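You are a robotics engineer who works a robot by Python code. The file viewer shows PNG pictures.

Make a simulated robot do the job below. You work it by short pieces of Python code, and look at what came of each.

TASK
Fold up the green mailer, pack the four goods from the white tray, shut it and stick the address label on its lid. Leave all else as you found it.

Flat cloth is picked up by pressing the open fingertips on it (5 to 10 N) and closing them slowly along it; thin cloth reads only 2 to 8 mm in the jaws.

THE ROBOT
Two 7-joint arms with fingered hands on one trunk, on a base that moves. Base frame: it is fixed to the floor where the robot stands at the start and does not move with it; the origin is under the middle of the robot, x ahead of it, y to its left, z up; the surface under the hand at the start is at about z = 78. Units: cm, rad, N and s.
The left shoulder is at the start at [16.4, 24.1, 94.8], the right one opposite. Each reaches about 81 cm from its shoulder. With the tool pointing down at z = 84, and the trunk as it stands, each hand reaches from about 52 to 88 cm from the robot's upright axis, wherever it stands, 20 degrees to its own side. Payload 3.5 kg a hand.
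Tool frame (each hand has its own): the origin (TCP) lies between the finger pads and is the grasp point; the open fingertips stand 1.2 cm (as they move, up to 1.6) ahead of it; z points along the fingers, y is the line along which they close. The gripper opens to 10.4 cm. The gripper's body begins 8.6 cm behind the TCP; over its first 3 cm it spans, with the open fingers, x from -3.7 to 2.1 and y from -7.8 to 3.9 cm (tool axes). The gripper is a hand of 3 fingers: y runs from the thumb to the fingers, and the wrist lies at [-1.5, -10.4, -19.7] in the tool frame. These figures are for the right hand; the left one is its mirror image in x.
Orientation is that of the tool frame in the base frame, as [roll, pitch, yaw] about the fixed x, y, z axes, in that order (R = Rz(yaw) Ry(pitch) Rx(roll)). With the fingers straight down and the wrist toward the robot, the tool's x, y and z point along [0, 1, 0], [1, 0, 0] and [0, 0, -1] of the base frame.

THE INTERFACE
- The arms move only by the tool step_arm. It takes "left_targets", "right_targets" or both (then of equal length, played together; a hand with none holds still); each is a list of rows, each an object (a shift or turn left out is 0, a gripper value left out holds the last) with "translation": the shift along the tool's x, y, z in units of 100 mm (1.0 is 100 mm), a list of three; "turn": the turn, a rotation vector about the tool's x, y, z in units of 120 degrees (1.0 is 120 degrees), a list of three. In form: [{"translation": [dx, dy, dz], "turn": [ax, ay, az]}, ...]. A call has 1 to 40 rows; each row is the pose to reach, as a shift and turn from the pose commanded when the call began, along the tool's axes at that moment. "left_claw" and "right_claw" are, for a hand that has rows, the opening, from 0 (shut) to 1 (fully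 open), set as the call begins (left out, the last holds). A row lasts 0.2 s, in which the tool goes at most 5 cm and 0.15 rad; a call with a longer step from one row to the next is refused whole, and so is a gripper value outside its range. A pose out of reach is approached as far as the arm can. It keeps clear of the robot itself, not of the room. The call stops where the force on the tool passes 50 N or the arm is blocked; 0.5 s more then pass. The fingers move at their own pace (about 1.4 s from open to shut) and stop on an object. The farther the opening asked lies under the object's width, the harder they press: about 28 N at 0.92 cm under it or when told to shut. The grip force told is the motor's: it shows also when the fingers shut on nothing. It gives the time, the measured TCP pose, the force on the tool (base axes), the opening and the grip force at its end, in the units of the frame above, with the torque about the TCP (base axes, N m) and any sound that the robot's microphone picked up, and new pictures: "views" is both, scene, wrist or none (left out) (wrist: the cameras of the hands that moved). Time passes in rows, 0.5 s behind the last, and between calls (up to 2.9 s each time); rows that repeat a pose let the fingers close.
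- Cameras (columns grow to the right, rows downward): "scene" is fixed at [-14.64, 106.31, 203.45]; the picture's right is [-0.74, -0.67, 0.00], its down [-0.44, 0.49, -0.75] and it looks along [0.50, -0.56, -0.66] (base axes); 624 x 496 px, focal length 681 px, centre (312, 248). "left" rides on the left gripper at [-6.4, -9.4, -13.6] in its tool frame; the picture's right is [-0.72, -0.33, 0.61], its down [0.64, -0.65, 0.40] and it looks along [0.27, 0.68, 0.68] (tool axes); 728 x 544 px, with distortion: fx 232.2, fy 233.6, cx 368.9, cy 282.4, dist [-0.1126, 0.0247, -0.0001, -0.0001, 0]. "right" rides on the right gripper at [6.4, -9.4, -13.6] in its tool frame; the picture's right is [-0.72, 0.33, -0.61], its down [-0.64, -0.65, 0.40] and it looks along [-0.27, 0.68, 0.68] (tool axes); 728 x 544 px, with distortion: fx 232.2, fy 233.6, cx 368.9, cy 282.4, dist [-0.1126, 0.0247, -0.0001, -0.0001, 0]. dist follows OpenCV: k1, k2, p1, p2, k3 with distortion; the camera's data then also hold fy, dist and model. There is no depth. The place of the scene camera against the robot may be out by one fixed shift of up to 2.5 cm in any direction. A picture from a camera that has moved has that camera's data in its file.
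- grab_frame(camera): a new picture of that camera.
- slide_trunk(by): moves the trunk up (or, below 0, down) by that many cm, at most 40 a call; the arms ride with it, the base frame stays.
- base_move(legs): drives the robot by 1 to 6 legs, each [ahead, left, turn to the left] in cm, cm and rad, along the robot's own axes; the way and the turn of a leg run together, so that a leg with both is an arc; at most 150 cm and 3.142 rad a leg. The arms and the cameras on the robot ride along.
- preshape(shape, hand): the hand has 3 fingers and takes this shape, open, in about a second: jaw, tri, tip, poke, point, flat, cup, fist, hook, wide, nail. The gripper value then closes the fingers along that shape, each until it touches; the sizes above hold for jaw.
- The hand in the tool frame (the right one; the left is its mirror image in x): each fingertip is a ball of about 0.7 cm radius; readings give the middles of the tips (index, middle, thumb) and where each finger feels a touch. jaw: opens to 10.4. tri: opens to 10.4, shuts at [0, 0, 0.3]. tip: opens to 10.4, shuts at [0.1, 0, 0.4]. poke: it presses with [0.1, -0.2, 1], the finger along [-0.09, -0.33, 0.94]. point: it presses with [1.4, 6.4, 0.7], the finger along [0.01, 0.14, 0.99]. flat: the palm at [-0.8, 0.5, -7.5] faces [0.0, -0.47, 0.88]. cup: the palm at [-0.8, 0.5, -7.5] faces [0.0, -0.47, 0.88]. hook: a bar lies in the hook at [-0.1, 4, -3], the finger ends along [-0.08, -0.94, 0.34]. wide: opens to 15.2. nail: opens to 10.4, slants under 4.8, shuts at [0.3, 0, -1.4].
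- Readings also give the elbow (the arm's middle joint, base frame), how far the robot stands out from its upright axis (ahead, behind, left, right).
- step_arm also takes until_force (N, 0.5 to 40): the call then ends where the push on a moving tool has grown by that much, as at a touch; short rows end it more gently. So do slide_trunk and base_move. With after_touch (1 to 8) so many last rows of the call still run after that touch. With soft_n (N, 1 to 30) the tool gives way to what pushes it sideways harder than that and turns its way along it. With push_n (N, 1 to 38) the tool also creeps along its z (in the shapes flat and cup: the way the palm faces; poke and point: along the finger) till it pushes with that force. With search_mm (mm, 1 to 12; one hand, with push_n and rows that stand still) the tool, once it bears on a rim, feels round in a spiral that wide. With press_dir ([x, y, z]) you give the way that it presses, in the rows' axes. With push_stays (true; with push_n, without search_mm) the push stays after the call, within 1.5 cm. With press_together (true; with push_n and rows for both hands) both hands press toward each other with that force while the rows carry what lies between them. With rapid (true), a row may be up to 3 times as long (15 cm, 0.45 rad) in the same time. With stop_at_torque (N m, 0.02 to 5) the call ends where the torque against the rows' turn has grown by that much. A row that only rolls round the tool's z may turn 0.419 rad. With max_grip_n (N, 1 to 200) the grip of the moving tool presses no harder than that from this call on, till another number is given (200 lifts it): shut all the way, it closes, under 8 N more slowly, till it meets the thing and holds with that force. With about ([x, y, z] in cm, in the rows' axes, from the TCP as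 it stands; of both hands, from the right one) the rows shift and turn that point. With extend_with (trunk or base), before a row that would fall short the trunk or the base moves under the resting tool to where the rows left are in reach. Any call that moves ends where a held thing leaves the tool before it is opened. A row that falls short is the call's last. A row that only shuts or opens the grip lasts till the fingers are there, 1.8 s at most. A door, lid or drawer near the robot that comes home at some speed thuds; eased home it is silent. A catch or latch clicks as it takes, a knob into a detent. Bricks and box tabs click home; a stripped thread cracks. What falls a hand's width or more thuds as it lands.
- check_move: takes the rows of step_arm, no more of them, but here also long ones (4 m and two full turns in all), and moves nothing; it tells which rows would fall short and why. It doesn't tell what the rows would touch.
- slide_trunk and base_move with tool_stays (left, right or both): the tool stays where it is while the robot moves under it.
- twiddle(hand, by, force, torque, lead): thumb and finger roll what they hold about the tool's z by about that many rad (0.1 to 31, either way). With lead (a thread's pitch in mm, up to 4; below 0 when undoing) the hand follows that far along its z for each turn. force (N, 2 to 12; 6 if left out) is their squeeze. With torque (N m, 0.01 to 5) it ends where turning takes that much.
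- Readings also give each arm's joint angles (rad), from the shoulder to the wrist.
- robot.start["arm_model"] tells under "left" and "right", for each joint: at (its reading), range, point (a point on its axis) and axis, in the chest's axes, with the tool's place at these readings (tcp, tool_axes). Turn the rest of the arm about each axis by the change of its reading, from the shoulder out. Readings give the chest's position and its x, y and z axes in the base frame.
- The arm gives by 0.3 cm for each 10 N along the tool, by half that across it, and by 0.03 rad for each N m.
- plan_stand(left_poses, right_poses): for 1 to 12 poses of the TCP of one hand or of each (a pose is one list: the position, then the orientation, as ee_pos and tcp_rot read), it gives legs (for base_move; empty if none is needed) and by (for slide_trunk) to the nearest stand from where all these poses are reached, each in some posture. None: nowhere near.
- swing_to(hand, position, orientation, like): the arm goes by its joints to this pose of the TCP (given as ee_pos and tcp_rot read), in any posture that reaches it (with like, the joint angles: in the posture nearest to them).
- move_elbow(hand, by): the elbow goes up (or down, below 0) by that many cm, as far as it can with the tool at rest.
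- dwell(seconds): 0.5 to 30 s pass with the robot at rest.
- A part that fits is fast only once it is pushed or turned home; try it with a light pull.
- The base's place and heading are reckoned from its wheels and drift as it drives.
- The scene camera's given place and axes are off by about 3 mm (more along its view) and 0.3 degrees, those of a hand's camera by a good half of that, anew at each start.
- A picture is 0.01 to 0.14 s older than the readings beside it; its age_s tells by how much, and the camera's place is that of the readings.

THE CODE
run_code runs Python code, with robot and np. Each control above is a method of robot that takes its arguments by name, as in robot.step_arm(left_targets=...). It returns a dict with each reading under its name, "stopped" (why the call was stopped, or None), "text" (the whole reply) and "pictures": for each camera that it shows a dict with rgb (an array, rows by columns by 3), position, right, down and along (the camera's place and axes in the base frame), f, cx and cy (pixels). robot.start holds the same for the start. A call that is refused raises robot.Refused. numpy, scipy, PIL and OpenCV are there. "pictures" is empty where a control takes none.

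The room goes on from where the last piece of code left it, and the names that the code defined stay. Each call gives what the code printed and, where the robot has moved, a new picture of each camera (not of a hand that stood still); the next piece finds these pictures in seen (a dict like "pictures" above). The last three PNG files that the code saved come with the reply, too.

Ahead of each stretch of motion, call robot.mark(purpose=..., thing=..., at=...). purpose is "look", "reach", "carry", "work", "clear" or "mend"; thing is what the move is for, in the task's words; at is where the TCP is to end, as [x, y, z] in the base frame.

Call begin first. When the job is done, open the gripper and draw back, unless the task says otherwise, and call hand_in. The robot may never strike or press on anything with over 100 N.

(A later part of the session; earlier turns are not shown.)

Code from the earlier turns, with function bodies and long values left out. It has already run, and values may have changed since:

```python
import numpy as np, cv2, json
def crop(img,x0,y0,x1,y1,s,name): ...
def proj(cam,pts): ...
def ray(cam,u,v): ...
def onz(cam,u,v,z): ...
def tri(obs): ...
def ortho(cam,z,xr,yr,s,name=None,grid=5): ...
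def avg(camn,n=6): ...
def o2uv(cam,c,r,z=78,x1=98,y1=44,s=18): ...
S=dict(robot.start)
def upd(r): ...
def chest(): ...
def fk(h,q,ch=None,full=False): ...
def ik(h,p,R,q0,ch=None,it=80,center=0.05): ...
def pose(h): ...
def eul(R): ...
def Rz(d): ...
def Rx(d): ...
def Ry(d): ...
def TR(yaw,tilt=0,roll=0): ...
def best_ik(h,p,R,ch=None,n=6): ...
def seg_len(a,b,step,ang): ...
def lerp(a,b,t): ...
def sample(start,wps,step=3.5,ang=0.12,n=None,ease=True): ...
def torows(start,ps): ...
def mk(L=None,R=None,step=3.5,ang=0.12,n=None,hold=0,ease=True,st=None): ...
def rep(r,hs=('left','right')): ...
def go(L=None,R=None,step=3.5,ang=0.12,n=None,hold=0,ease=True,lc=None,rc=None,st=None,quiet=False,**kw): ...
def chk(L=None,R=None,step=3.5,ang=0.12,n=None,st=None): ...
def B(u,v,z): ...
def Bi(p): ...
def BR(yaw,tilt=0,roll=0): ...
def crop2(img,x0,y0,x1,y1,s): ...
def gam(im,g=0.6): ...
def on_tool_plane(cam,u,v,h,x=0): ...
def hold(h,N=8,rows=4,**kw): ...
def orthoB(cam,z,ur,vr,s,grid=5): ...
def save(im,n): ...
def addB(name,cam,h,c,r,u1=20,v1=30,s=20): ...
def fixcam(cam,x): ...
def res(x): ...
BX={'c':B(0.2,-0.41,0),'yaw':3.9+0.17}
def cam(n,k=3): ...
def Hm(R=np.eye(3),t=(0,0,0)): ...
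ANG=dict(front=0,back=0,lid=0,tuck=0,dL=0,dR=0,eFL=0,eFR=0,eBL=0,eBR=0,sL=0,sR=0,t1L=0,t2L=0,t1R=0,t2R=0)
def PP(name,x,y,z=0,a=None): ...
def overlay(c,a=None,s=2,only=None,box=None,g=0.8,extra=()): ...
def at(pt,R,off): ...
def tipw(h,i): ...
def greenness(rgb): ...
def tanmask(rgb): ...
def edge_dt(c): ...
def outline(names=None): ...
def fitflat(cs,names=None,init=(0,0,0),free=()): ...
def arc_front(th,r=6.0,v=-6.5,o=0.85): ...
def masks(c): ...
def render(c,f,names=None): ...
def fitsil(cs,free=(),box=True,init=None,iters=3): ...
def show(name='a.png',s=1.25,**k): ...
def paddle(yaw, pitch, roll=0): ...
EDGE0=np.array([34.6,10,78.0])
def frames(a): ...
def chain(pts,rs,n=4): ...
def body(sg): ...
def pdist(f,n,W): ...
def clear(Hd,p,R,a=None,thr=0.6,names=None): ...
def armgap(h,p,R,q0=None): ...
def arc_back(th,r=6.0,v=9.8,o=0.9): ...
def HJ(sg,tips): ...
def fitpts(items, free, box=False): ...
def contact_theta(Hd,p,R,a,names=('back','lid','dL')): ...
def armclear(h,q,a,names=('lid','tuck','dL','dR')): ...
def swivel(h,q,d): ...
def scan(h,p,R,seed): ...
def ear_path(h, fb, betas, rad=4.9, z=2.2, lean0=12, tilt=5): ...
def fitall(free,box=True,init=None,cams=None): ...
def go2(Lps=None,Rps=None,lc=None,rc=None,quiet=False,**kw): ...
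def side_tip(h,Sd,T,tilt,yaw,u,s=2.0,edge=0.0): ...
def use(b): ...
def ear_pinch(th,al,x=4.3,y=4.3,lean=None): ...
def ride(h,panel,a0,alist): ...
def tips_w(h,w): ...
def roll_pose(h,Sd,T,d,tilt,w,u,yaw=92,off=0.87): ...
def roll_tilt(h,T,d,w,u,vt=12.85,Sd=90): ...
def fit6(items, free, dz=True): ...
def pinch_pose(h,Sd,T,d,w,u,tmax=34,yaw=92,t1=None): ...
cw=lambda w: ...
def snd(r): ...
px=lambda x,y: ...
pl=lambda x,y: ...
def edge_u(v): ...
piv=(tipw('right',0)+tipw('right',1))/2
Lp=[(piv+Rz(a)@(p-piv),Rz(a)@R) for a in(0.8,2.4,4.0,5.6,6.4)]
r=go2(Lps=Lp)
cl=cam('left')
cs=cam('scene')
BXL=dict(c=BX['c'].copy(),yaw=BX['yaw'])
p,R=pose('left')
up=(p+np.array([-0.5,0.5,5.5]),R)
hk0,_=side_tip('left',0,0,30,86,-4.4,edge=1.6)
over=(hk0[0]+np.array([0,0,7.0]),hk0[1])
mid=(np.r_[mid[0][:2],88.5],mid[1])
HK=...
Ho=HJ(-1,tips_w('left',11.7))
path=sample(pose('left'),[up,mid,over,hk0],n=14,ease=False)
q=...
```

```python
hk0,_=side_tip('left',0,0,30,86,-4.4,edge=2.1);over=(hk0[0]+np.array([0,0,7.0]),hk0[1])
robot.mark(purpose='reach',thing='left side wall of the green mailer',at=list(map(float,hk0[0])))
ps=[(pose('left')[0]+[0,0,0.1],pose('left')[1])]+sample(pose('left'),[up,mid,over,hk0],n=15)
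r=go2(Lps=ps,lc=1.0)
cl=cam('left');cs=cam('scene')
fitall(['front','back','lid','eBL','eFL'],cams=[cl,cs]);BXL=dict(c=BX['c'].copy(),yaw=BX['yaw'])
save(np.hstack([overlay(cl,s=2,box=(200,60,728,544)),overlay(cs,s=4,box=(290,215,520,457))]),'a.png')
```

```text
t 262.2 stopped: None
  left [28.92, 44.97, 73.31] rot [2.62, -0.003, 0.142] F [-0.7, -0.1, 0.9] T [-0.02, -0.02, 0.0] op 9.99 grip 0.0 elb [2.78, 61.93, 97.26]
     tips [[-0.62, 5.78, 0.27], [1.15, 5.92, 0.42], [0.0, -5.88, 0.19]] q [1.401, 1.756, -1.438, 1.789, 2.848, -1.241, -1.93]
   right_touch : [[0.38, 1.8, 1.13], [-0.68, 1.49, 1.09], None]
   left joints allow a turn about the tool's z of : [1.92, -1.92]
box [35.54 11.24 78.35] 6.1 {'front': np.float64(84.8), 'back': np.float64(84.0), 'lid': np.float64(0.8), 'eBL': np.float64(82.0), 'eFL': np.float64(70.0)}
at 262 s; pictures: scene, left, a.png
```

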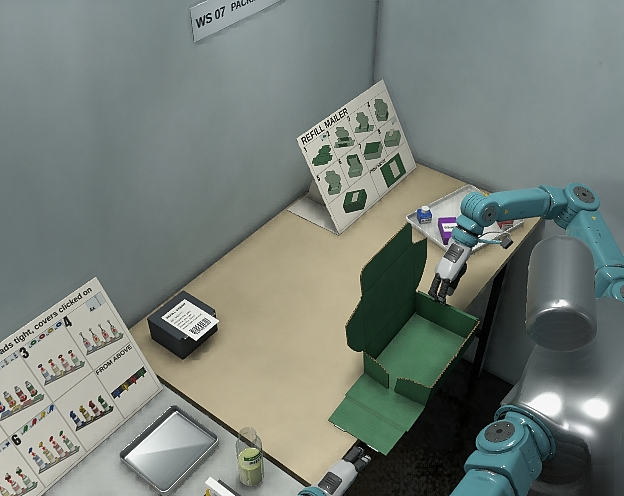

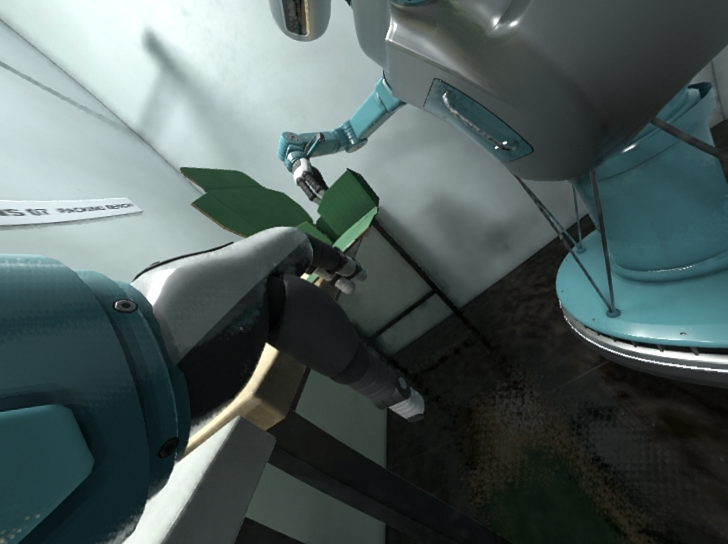

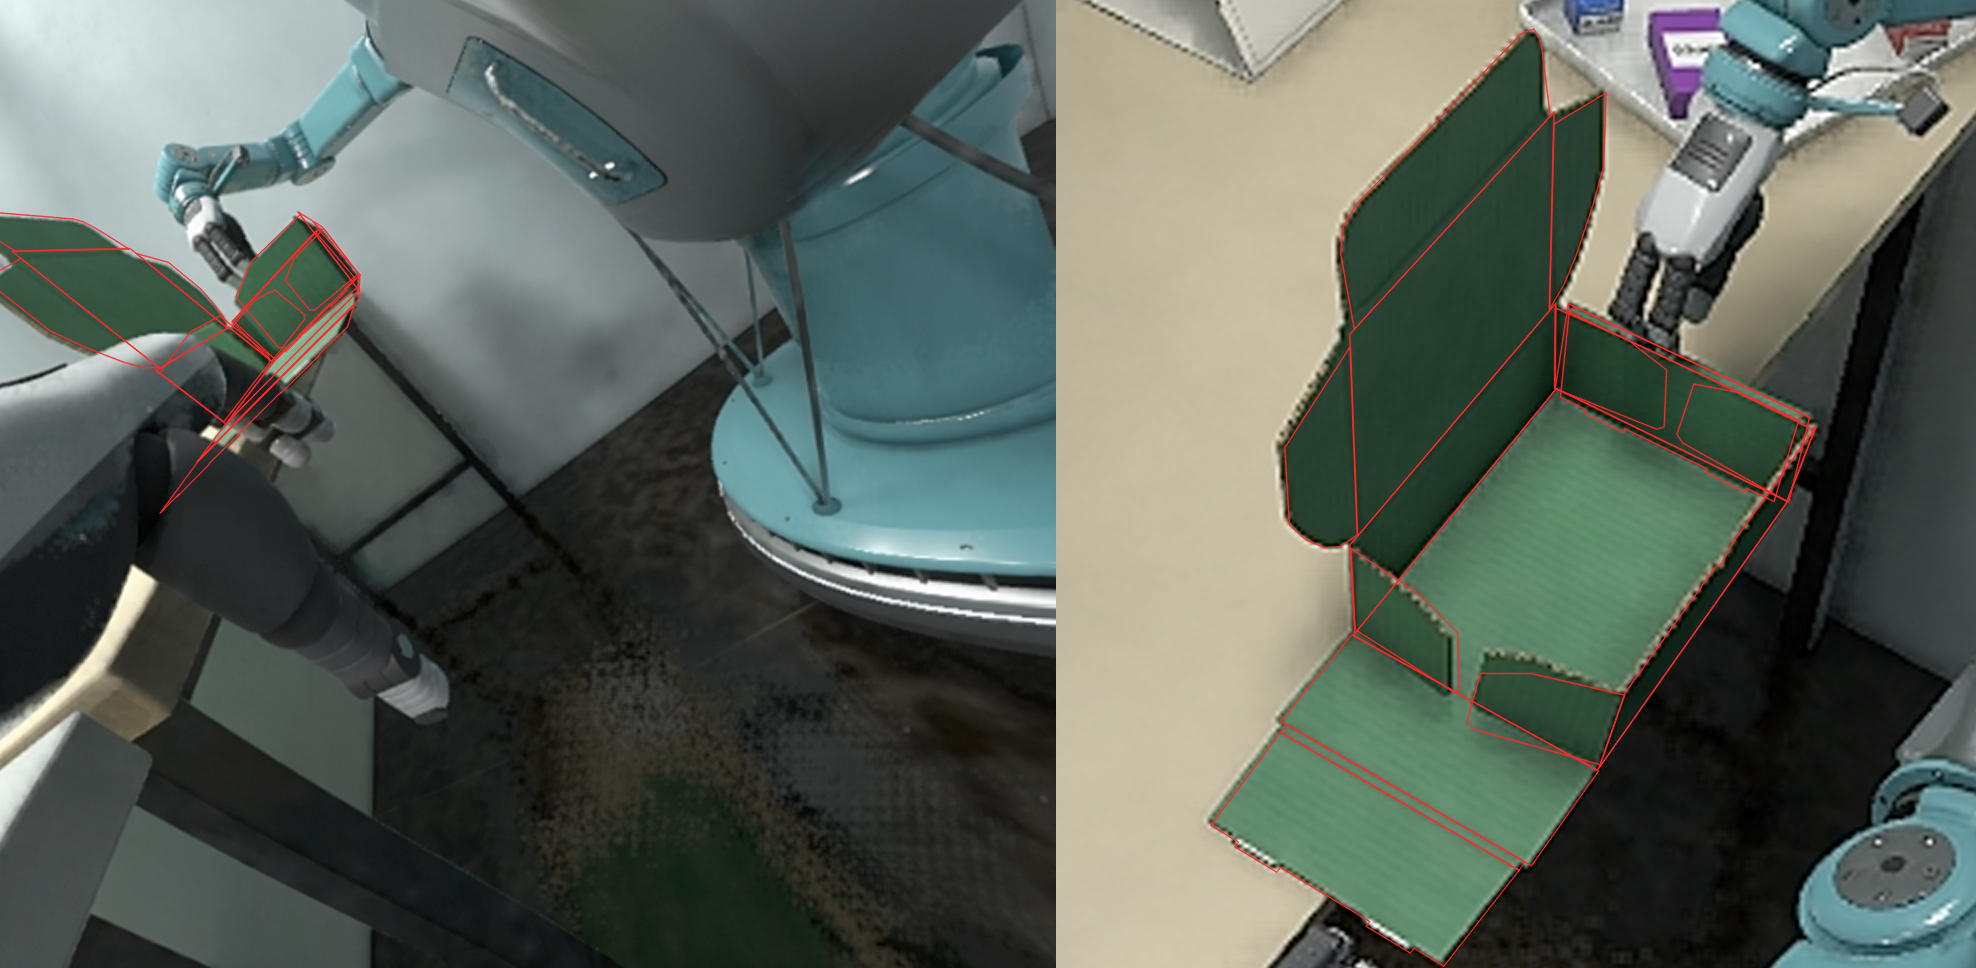

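```python
ANG.update(eFL=80)
print([Bi(tipw('left',i)).round(2) for i in range(3)],[round(edge_u(v),1) for v in(-12,0,12,27)],S['right_wrist_force'])
HK=[side_tip('left',Sd,T,tl,y,u,edge=e) for Sd,T,tl,y,u,e in[(0,0,30,88,-3.4,0.55),(8,2,30,88,-3.4,0.4),(18,4,30,88,-3.3,0.3),(28,6,29,88,-2.6,0.2),(38,8,28,89,-1.6,0.1),(46,8,27,90,-0.6,0.1)]]
for (p_,R_),a in HK: print(Bi(p_).round(1),clear(Ho,p_,R_,a,thr=1.0))
robot.mark(purpose='work',thing='left side wall of the green mailer',at=list(map(float,HK[-1][0][0])))
r=go(L=[h[0] for h in HK],step=1.8);print(r['right_wrist_force'])
cl=cam('left');cs=cam('scene');cr=cam('right')
fitall(['sL','t1L'],cams=[cl,cs],init=dict(sL=46,t1L=4,t2L=4))
save(np.hstack([overlay(cl,s=2,box=(200,60,728,544)),overlay(cs,s=4,box=(290,215,520,457))]),'a.png')
```

```text
[array([-3.42, 29.08, -2.4 ]), array([-1.64, 28.95, -2.45]), array([-3.14, 39.25, -8.13])] [np.float64(-1.5), np.float64(-1.0), np.float64(-0.6), np.float64(-0.1)] [-0.1, 0.2, 25.3]
[-3.8 32.8 -5. ] {'index/t2L': -0.1, 'middle/t2L': 0.0}
[-3.8 32.5 -2.5] {'index/t2L': -0.2, 'middle/t2L': -0.1}
[-3.7 31.6  0.4] {'index/t2L': -0.3, 'middle/t2L': -0.1}
[-3.  30.4  3.1] {'index/t2L': -0.3, 'middle/t2L': -0.0}
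[-2.  28.6  5.5] {'index/t2L': -0.2, 'middle/t2L': -0.1}
[-0.9 27.2  7.1] {'index/t2L': -0.1, 'middle/t2L': -0.1}
t 264.7 stopped: None
  left [31.63, 38.23, 85.48] rot [2.668, 0.003, 0.102] F [-1.2, 0.9, -0.3] T [0.0, -0.04, -0.02] op 10.18 grip 0.1 elb [3.94, 62.24, 97.36]
     tips [[-0.62, 5.78, 0.27], [1.15, 5.92, 0.42], [0.0, -5.88, 0.19]] q [1.499, 1.707, -1.045, 1.983, 2.728, -1.218, -1.363]
   left_touch : [None, [1.05, 7.33, -1.5], None]
   right_touch : [[0.39, 1.64, 1.07], [-0.58, 1.32, 1.06], None]
   left joints allow a turn about the tool's z of : [2.269, -1.396]
[0.6, -1.9, 27.3]
box [35.44 10.24 78.35] 7.5 {'sL': np.float64(47.0), 't1L': np.float64(7.0)}
at 265 s; pictures: scene, left, a.png
```

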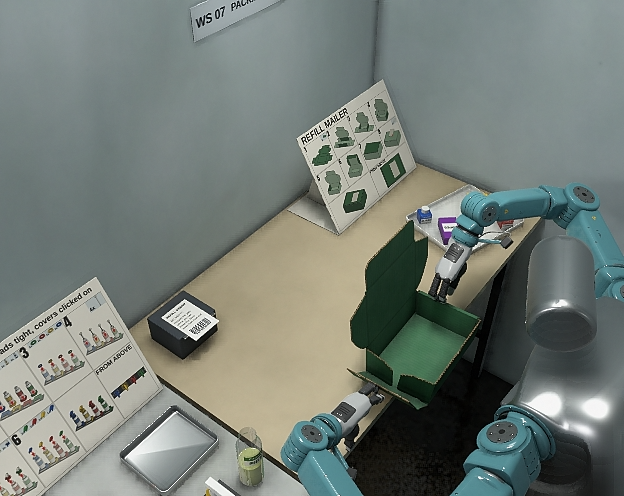

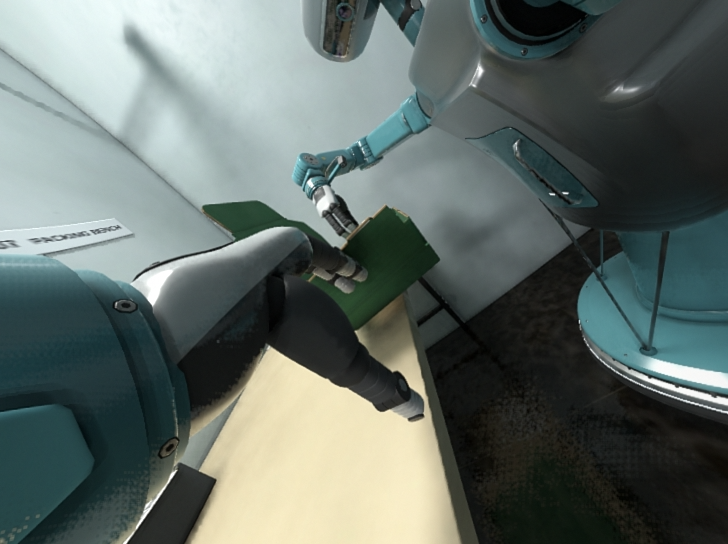

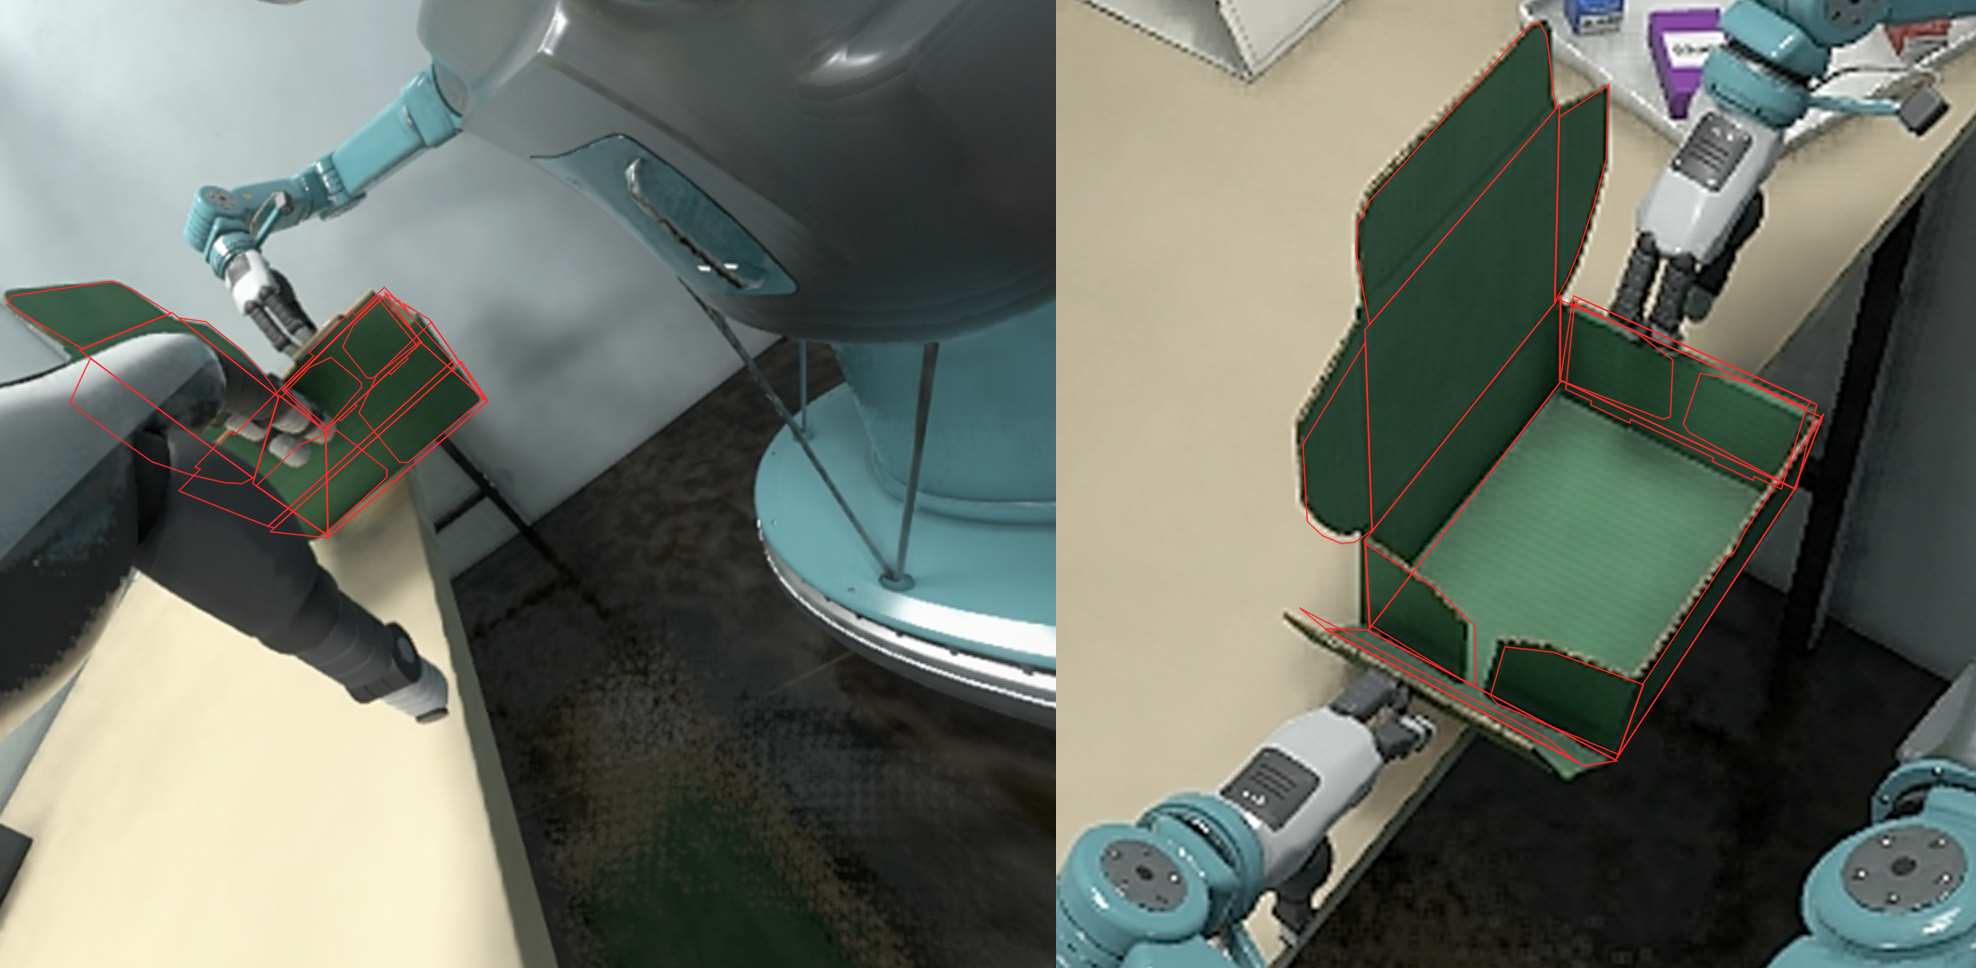

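```python
piv=(tipw('right',0)+tipw('right',1))/2
BX['yaw']=6.8;BX['c']=np.r_[(piv+Rz(0.7)@(BXL['c']-piv))[:2],78.35];BXL=dict(c=BX['c'].copy(),yaw=BX['yaw']);print(BX,Bi(piv))
w=7.5
tab=[(48,8,5.8,26,0.2),(57,8,5.8,28,1.0),(68,8,5.8,31,1.8),(80,10,5.8,33,2.6),(89,14,5.8,35,3.0),(92,30,5.8,36,3.0),(91,46,5.7,36,3.0),(88.5,62,5.6,37,2.8)]
PA=[];q=S['left_joint angles']
for Sd,T,d,tl,u in tab:
    (p,R),a=roll_pose('left',Sd,T,d,tl,w,u,yaw=90);PA.append((p,R))
    print(Sd,T,clear(HJ(-1,tips_w('left',w)),p,R,a,thr=0.5),armgap('left',p,R,q));q=ik('left',p,R,q,center=0,it=40)[0]
c_=robot.check_move(left_targets=torows(pose('left'),PA));print(c_['text'])
```

```text
{'c': array([35.4 , 11.19, 78.35]), 'yaw': 6.8} [  2.24 -11.88   7.94]
48 8 {'index/t2L': -0.7, 'middle/t2L': -0.7} ik 0.0 el [ 5. 62. 97.] wr [ 32.  54. 100.] bottle 9.4
57 8 {'index/t2L': -0.5, 'middle/t2L': -0.5} ik 0.0 el [ 7. 62. 96.] wr [ 33.  53. 101.] bottle 9.5
68 8 {'index/t2L': -0.2, 'middle/t2L': -0.4} ik 0.0 el [ 9. 62. 95.] wr [ 34.  51. 101.] bottle 9.7
80 10 {'index/t2L': 0.0, 'middle/t2L': 0.0} ik 0.0 el [11. 61. 94.] wr [ 35.  48. 101.] bottle 10.5
89 14 {'index/t2L': 0.0, 'middle/t2L': -0.0} ik 0.0 el [13. 61. 94.] wr [ 36.  46. 100.] bottle 11.1
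92 30 {'index/t2L': 0.0, 'middle/t2L': 0.0} ik 0.0 el [14. 60. 93.] wr [ 36.  44. 100.] bottle 11.8
91 46 {'index/t2L': 0.0, 'middle/t2L': 0.0} ik 0.0 el [15. 60. 93.] wr [36. 43. 99.] bottle 12.0
88.5 62 {'index/t2L': -0.0, 'middle/t2L': 0.0, 'thumb/eBL': 0.1, 'thumb/sL': 0.5} ik 0.0 el [15. 60. 92.] wr [36. 42. 97.] bottle 11.9
every row is in reach
left fingertips at the last pose, as now bent (base frame): [[36.7, 17.0, 91.1], [38.4, 17.1, 91.0], [36.1, 26.4, 84.1]]
at 265 s; pictures: scene
```

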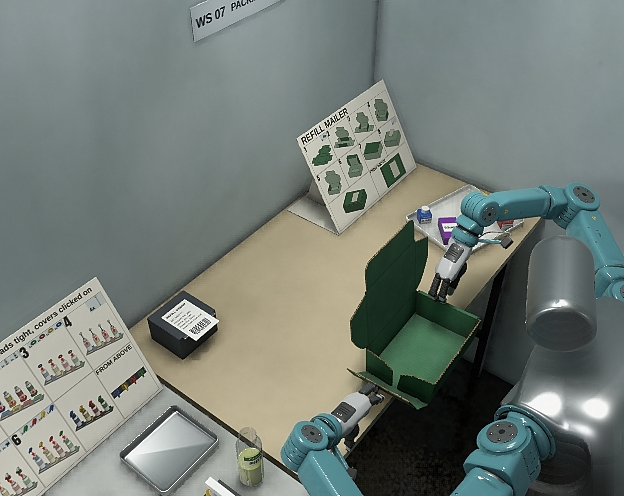

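```python
robot.mark(purpose='work',thing='left side wall of the green mailer',at=list(map(float,PA[-1][0])))
r=go(L=PA,lc=cw(w),step=1.8);print(r['right_wrist_force'])
cl=cam('left');cs=cam('scene');cr=cam('right');ANG.update(sL=89,t1L=40,t2L=22,eBL=88,eFL=88)
save(np.hstack([overlay(cl,s=3,box=(280,150,580,472),g=0.6,only=['sL','t2L','front']),overlay(cr,s=5,box=(260,110,460,304),g=0.6,only=[])[:966]]),'a.png')
```

```text
t 267.7 stopped: None
  left [36.65, 21.86, 88.02] rot [2.492, 0.003, 0.122] F [0.7, 1.6, 1.3] T [-0.1, -0.01, 0.04] op 6.16 grip 0.1 elb [14.92, 60.12, 92.33]
     tips [[-0.62, 3.86, 0.39], [1.07, 3.78, 0.39], [-0.01, -3.77, 0.29]] q [1.522, 1.292, -0.995, 2.135, 2.491, -0.778, -0.981]
   left_touch : [None, [1.11, 3.63, 1.13], None]
   right_touch : [[0.32, 1.82, 1.04], [-0.68, 1.49, 1.12], None]
   left joints allow a turn about the tool's z of : [2.793, -0.524]
[-0.7, 0.2, 25.0]
at 268 s; pictures: scene, left, a.png
```

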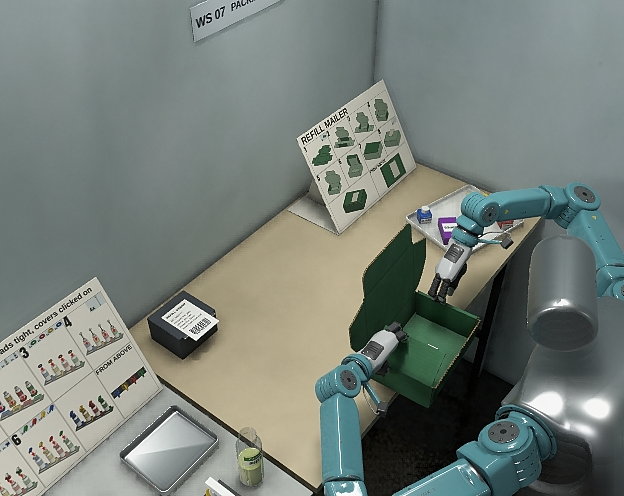

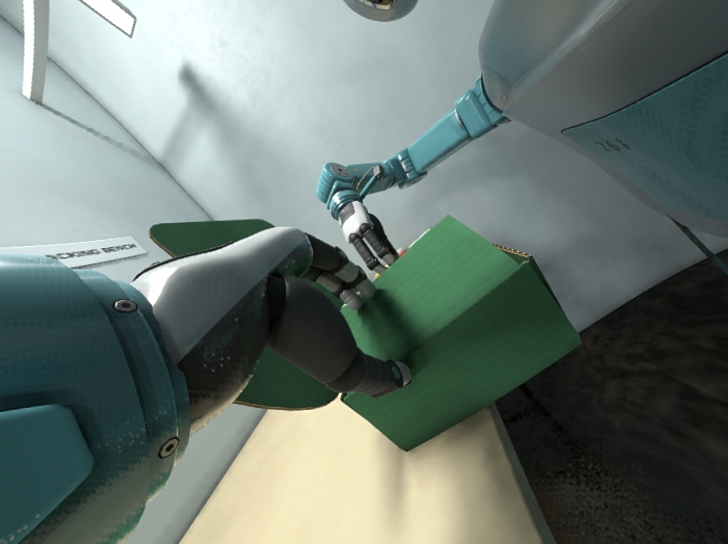

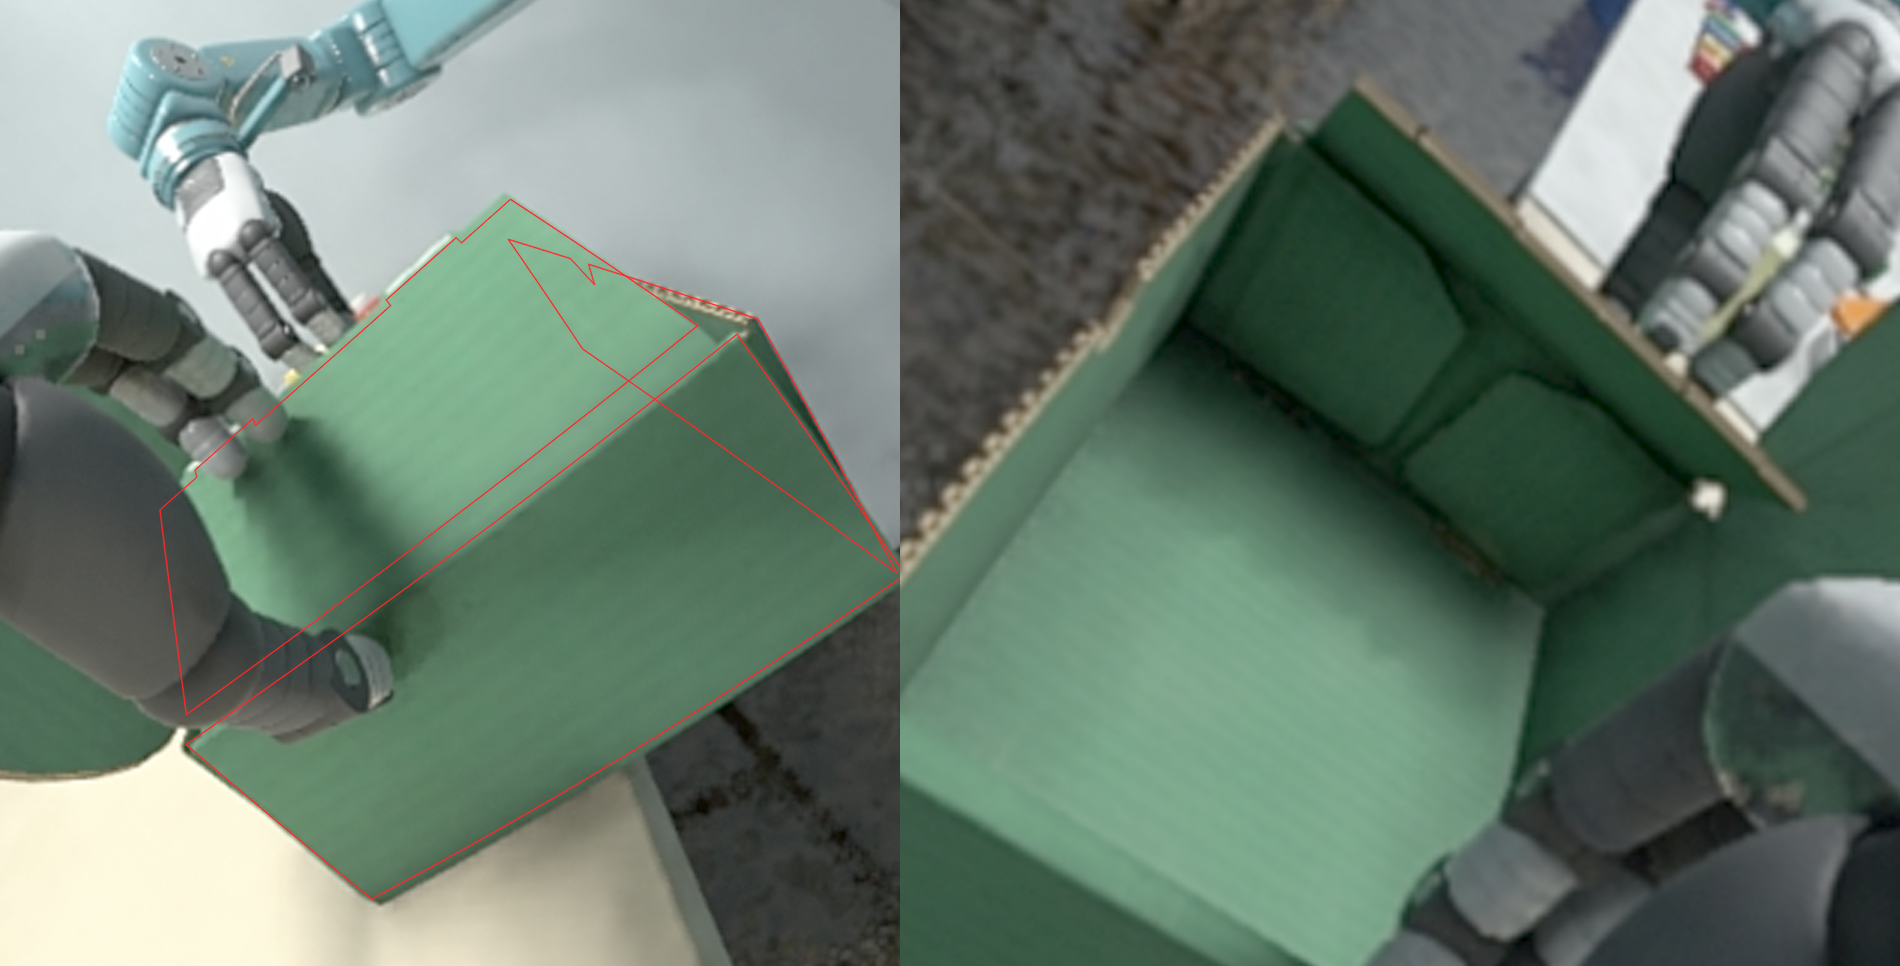

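```python
PB=[pinch_pose('left',Sd,T,d,7.25,u,tmax=tm,yaw=90) for Sd,T,d,u,tm in[(87,76,5.5,2.7,33),(86,90,5.3,2.6,29),(86,102,5.2,2.5,26),(86,113,5.1,2.4,24),(86,122,5.0,2.3,22)]]
PCl=pinch_pose('left',86.5,139,5.1,5.7,2.0,tmax=17,yaw=90);PDl=pinch_pose('left',87,156,5.4,4.55,1.8,tmax=9,yaw=90)
robot.mark(purpose='work',thing='left inner wall of the green mailer',at=list(map(float,PDl[0])))
r=go2(Lps=PB,lc=cw(7.15))
ok=np.linalg.norm(r['left_wrist_force'])<6
if ok:
    r=go2(Lps=[lerp(pose('left'),PCl,0.6),PCl],lc=cw(5.7));ok=np.linalg.norm(r['left_wrist_force'])<7
if ok:
    r=go2(Lps=[lerp(pose('left'),PDl,0.6),PDl],lc=cw(4.5))
cl=cam('left');cs=cam('scene');cr=cam('right');ANG.update(sL=87,t1L=80,t2L=70)
save(np.hstack([overlay(cl,s=3,box=(280,120,580,442),g=0.6,only=['sL','t2L','front']),overlay(cr,s=5,box=(260,110,460,304),g=0.6,only=[])[:966]]),'a.png')
```

```text
S 87 T 76 w 7.25 tilt 31 gap -0.00 th [ 2.4 13.1  6.6] fi [ 2.7  6.8 10.2] {}
S 86 T 90 w 7.25 tilt 27 gap 0.00 th [ 2.3 13.2  5.7] fi [2.6 6.6 8.9] {}
S 86 T 102 w 7.25 tilt 26 gap 0.06 th [ 2.2 13.2  4.7] fi [2.5 6.6 7.8] {}
S 86 T 113 w 7.25 tilt 24 gap 0.36 th [ 2.1 13.4  3.9] fi [2.4 6.7 6.8] {}
S 86 T 122 w 7.25 tilt 22 gap 0.75 th [ 2.  13.8  3.4] fi [2.3 7.  6. ] {}
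S 86.5 T 139 w 5.7 tilt 17 gap 0.06 th [ 1.7 13.   2.9] fi [2.  7.5 4.5] {}
S 87 T 156 w 4.55 tilt 9 gap 0.03 th [ 1.5 12.9  2.4] fi [1.8 8.4 3. ] {}
t 269.2 stopped: None
  left [36.29, 21.76, 83.15] rot [2.755, -0.003, 0.118] F [0.5, -1.2, 2.9] T [-0.1, -0.01, 0.04] op 5.86 grip 0.1 elb [17.02, 59.41, 92.59]
     tips [[-0.6, 3.7, 0.39], [1.09, 3.66, 0.35], [-0.02, -3.68, 0.26]] q [1.634, 1.218, -1.11, 2.168, 2.142, -0.878, -0.695]
   left_touch : [[-0.69, 3.25, 0.81], [0.94, 3.42, 0.95], None]
   right_touch : [[0.21, 1.65, 1.09], [-0.68, 1.54, 0.98], None]
   left joints allow a turn about the tool's z of : [2.967, -0.873]
t 270.2 stopped: None
  left [35.8, 21.66, 82.34] rot [2.847, -0.004, 0.121] F [1.1, -2.0, 1.1] T [-0.07, 0.02, 0.0] op 5.08 grip 5.1 elb [18.42, 58.89, 93.45]
     tips [[-0.58, 3.64, 0.38], [1.14, 3.61, 0.42], [0.01, -2.83, 0.28]] q [1.737, 1.196, -1.19, 2.194, 2.056, -0.915, -0.583]
   left_touch : [[-0.59, 3.12, 0.74], [1.0, 3.09, 0.72], None]
   right_touch : [[0.19, 1.72, 1.07], [-0.74, 1.52, 1.09], None]
   left joints allow a turn about the tool's z of : [2.967, -0.698]
t 271.3 stopped: None
  left [35.72, 22.11, 81.39] rot [2.989, 0.002, 0.116] F [-0.2, -0.2, 2.7] T [-0.04, 0.06, 0.0] op 3.92 grip 5.7 elb [20.01, 57.88, 93.76]
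     tips [[-0.63, 2.8, 0.21], [1.15, 2.79, 0.28], [-0.02, -2.15, 0.22]] q [1.803, 1.129, -1.223, 2.187, 1.95, -1.037, -0.456]
   left_touch : [[-0.56, 2.33, 0.58], [1.12, 2.17, 0.62], [0.0, -1.41, 0.27]]
   right_touch : [[0.25, 1.67, 1.13], [-0.7, 1.48, 1.14], None]
   left joints allow a turn about the tool's z of : [2.967, -0.873]
at 271 s; pictures: scene, left, a.png
```

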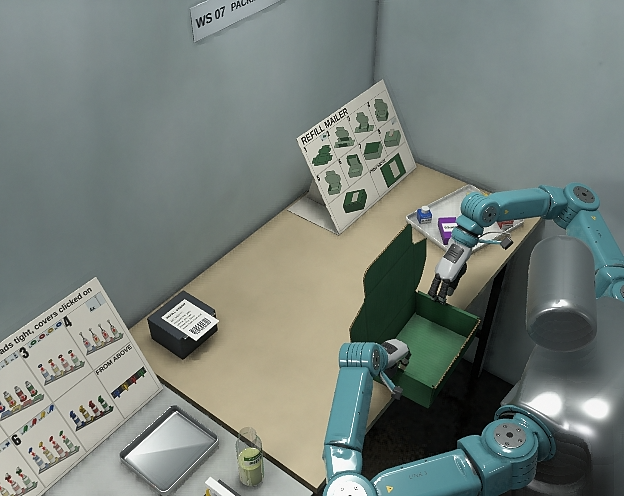

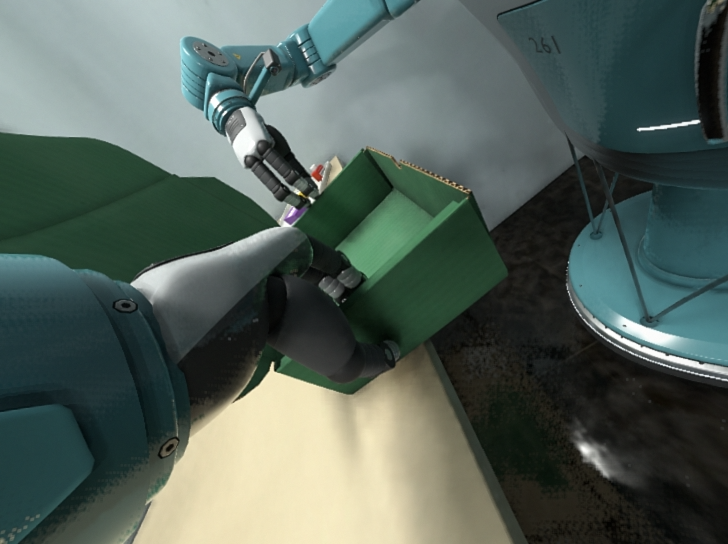

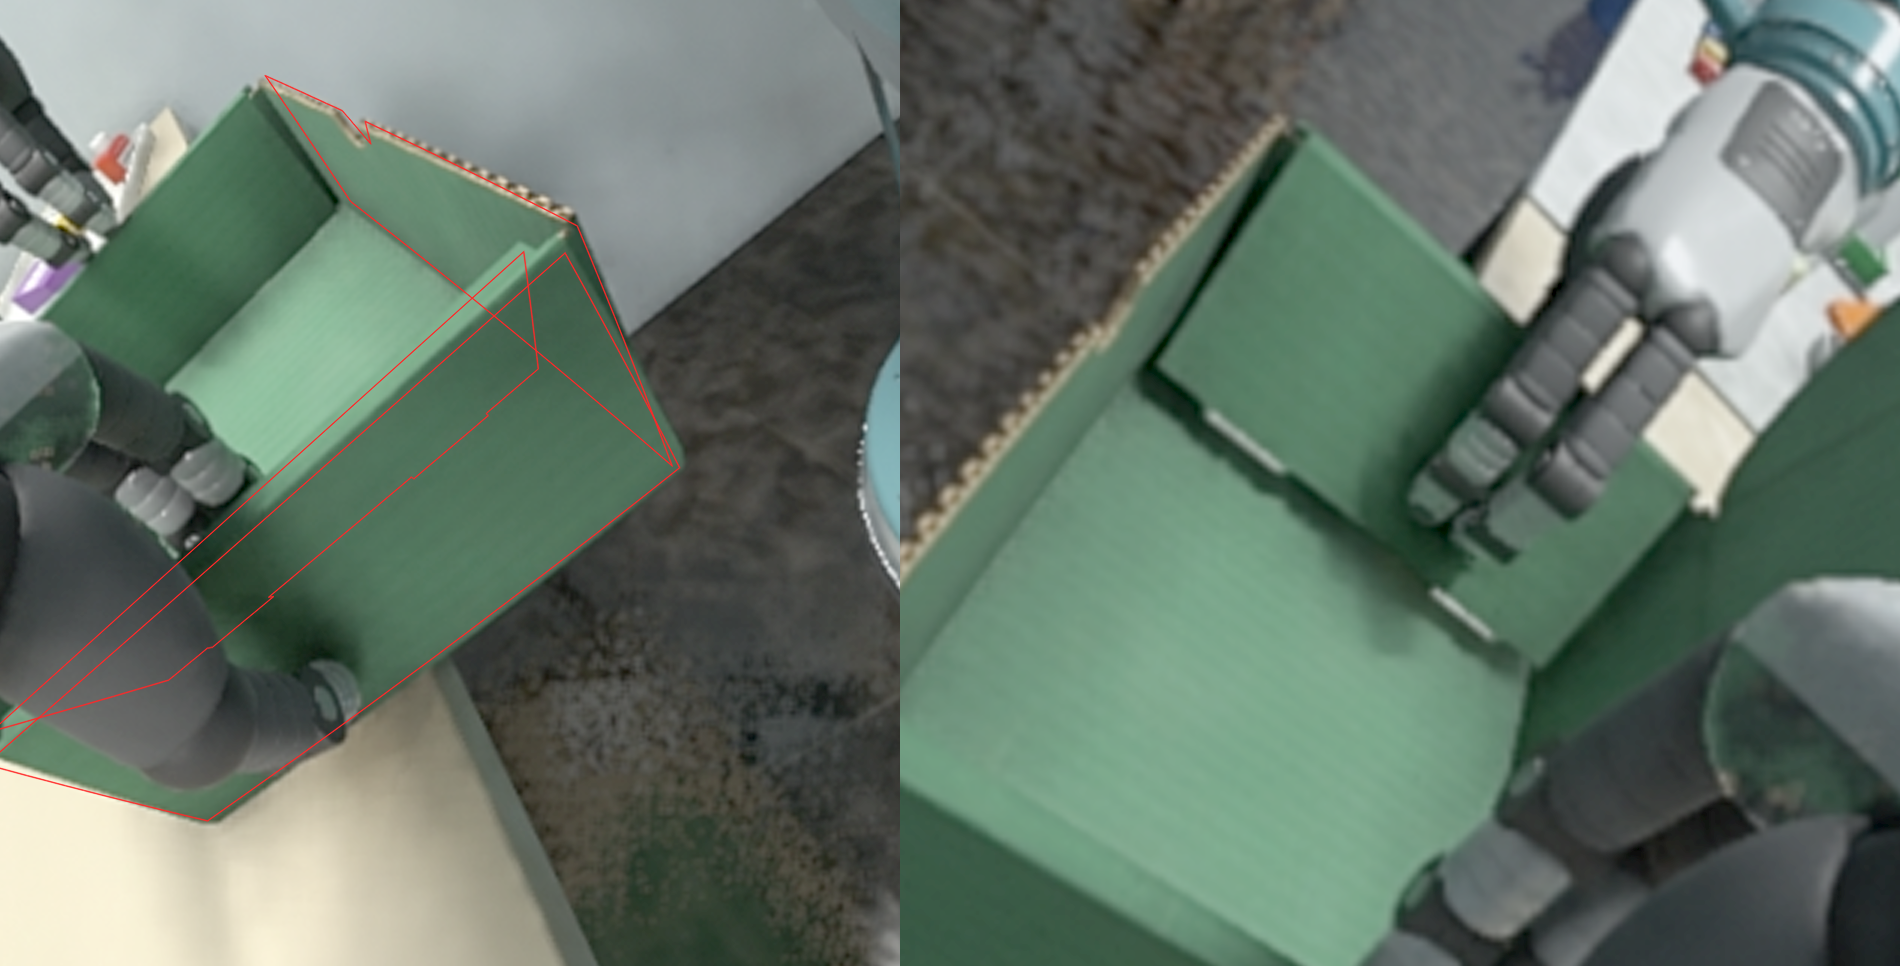

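```python
tg=(B(1.3,11.85,1.9),BR(-90,2))
robot.mark(purpose='work',thing='tabs of the left inner wall',at=list(map(float,tg[0])))
r=go2(Lps=[lerp(pose('left'),tg,0.6),tg,tg],lc=0.0);print(snd(r))
cl=cam('left');cr=cam('right',6)
p,R=pose('left');print(Bi(p),[Bi(p+R@np.array(t)).round(2) for t in r['left_touch'] if t])
save(np.hstack([overlay(cl,s=3,box=(280,120,580,442),g=0.6,only=['sL','t2L','front'],a=dict(sL=90,t1L=90,t2L=90)),overlay(cr,s=5,box=(260,110,460,304),g=0.6,only=[])[:966]]),'a.png')
```

```text
t 272.5 stopped: None
  left [35.38, 22.81, 80.66] rot [3.097, -0.004, 0.117] F [2.0, -5.9, 7.2] T [-0.19, -0.02, 0.06] op 2.88 grip 14.8 elb [20.94, 57.46, 94.24]
     tips [[-0.61, 2.25, 0.3], [1.08, 2.31, 0.31], [-0.07, -1.23, 0.09]] q [1.841, 1.096, -1.248, 2.199, 1.878, -1.122, -0.379]
   left_touch : [[-0.61, 1.83, 0.51], [1.11, 1.79, 0.49], [-0.12, -0.67, 0.1]]
   right_touch : [[0.18, 1.67, 1.1], [-0.75, 1.58, 1.05], None]
   left joints allow a turn about the tool's z of : [3.142, -0.698]
{}
[ 1.36 11.54  2.31] [array([0.75, 9.69, 1.88]), array([2.47, 9.73, 1.9 ]), array([ 1.24, 12.2 ,  2.18])]
at 272 s; pictures: scene, left, a.png
```

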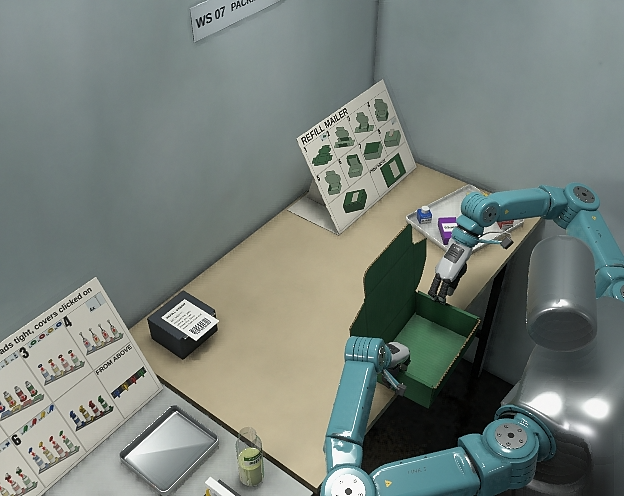

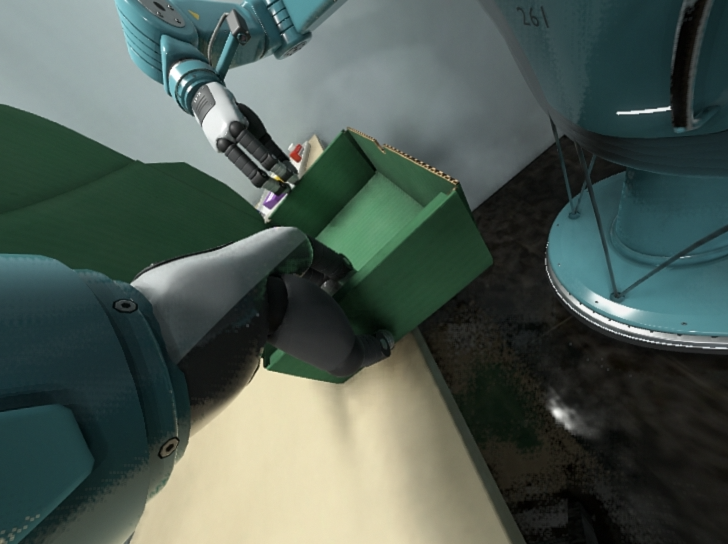

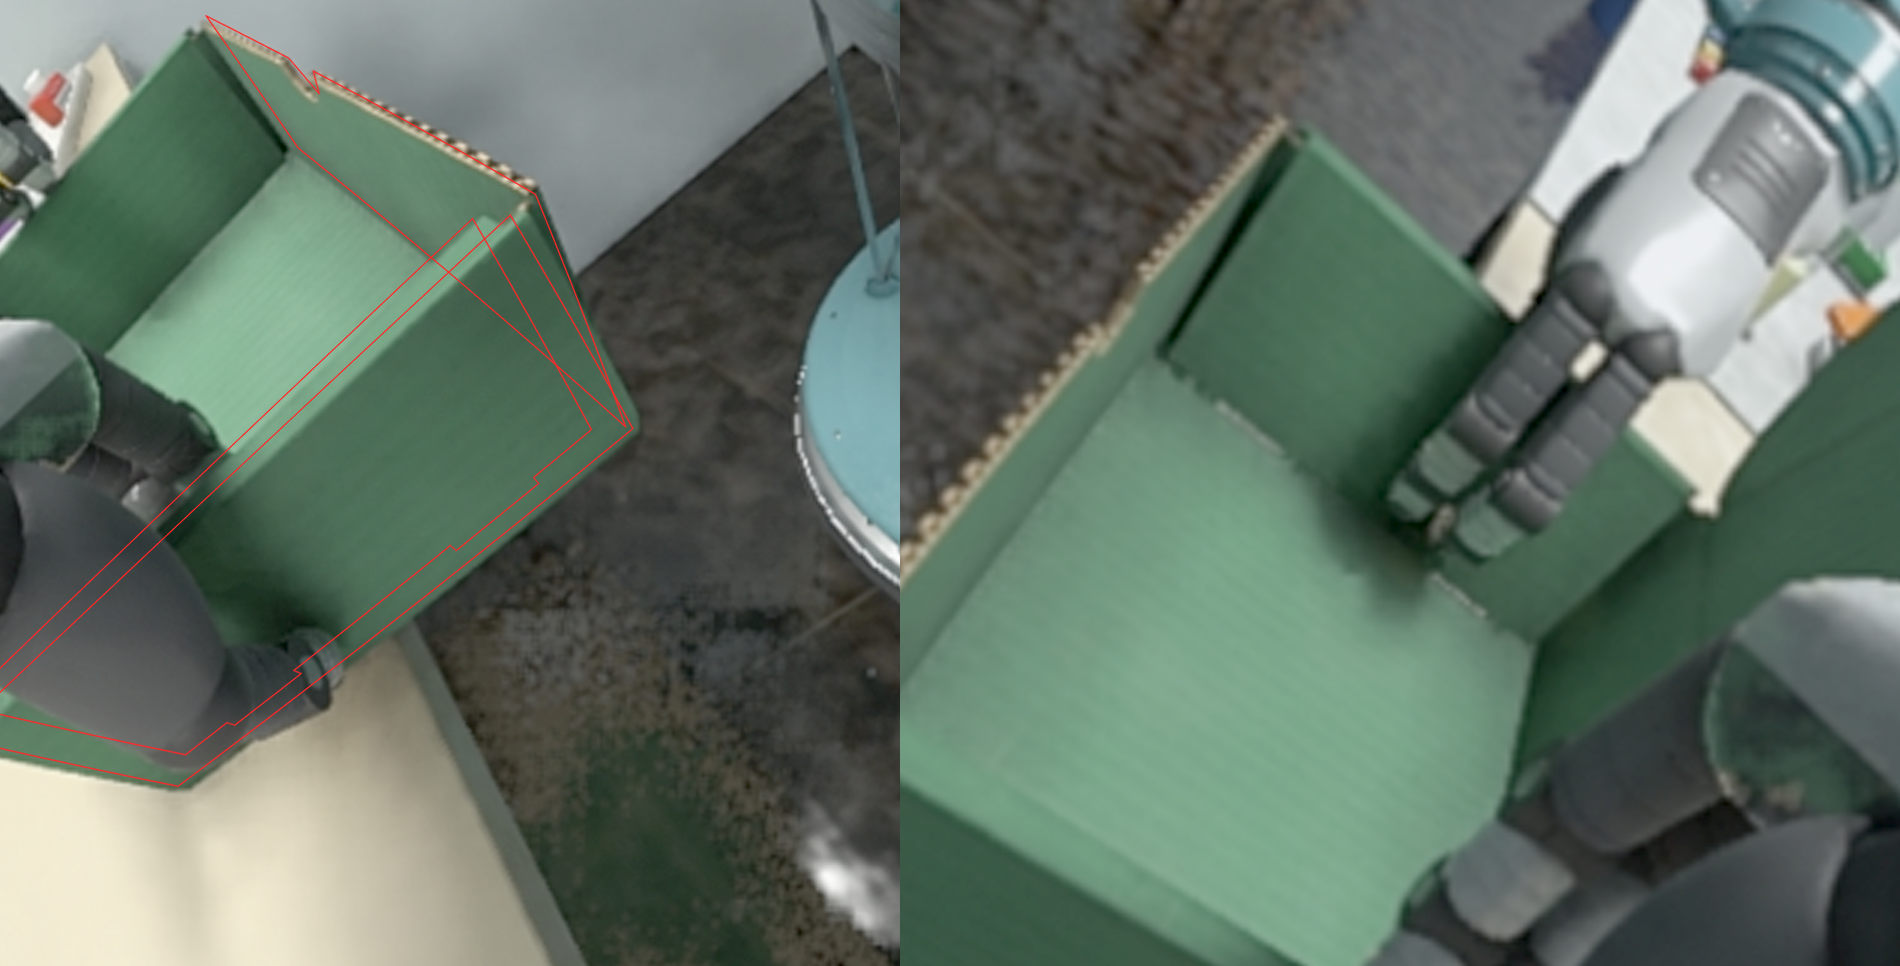

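```python
p,R=pose('left')
rows=[{'translation':[0,0,-0.025]},{'translation':[0,0,-0.045]},{'translation':[0,0,-0.045]},{'translation':[0,0,-0.045]}]
r=upd(robot.step_arm(left_targets=rows,left_claw=0.0));rep(r,['left']);print(snd(r))
cl=cam('left');cr=cam('right',6)
p,R=pose('left');print(Bi(p),[Bi(p+R@np.array(t)).round(2) for t in r['left_touch'] if t])
save(np.hstack([overlay(cl,s=3,box=(280,120,580,442),g=0.6,only=[]),overlay(cr,s=5,box=(260,110,460,304),g=0.6,only=[])[:966]]),'a.png')
```

```text
t 273.8 stopped: None
  left [35.26, 23.21, 80.57] rot [3.106, 0.0, 0.116] F [-1.6, 1.4, 0.2] T [-0.03, 0.0, -0.03] op 2.17 grip 25.3 elb [20.78, 57.12, 93.87]
     tips [[-0.59, 1.57, 0.21], [1.07, 1.48, 0.19], [-0.1, -0.87, 0.07]] q [1.843, 1.098, -1.246, 2.197, 1.881, -1.134, -0.379]
   left_mean force : [0.12, -3.74, 0.57]
   left_touch : [[-0.47, 1.08, 0.19], [1.11, 1.1, 0.32], [-0.2, -0.37, 0.0]]
   right_mean force : [0.17, 2.42, 26.76]
   right_touch : [[0.05, 1.83, 1.08], [-0.71, 1.49, 1.13], None]
   left joints allow a turn about the tool's z of : [2.967, -0.873]
{}
[ 1.29 11.95  2.22] [array([ 0.81, 10.86,  2.07]), array([ 2.39, 10.84,  1.94]), array([ 1.09, 12.32,  2.21])]
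at 274 s; pictures: scene, left, a.png
```

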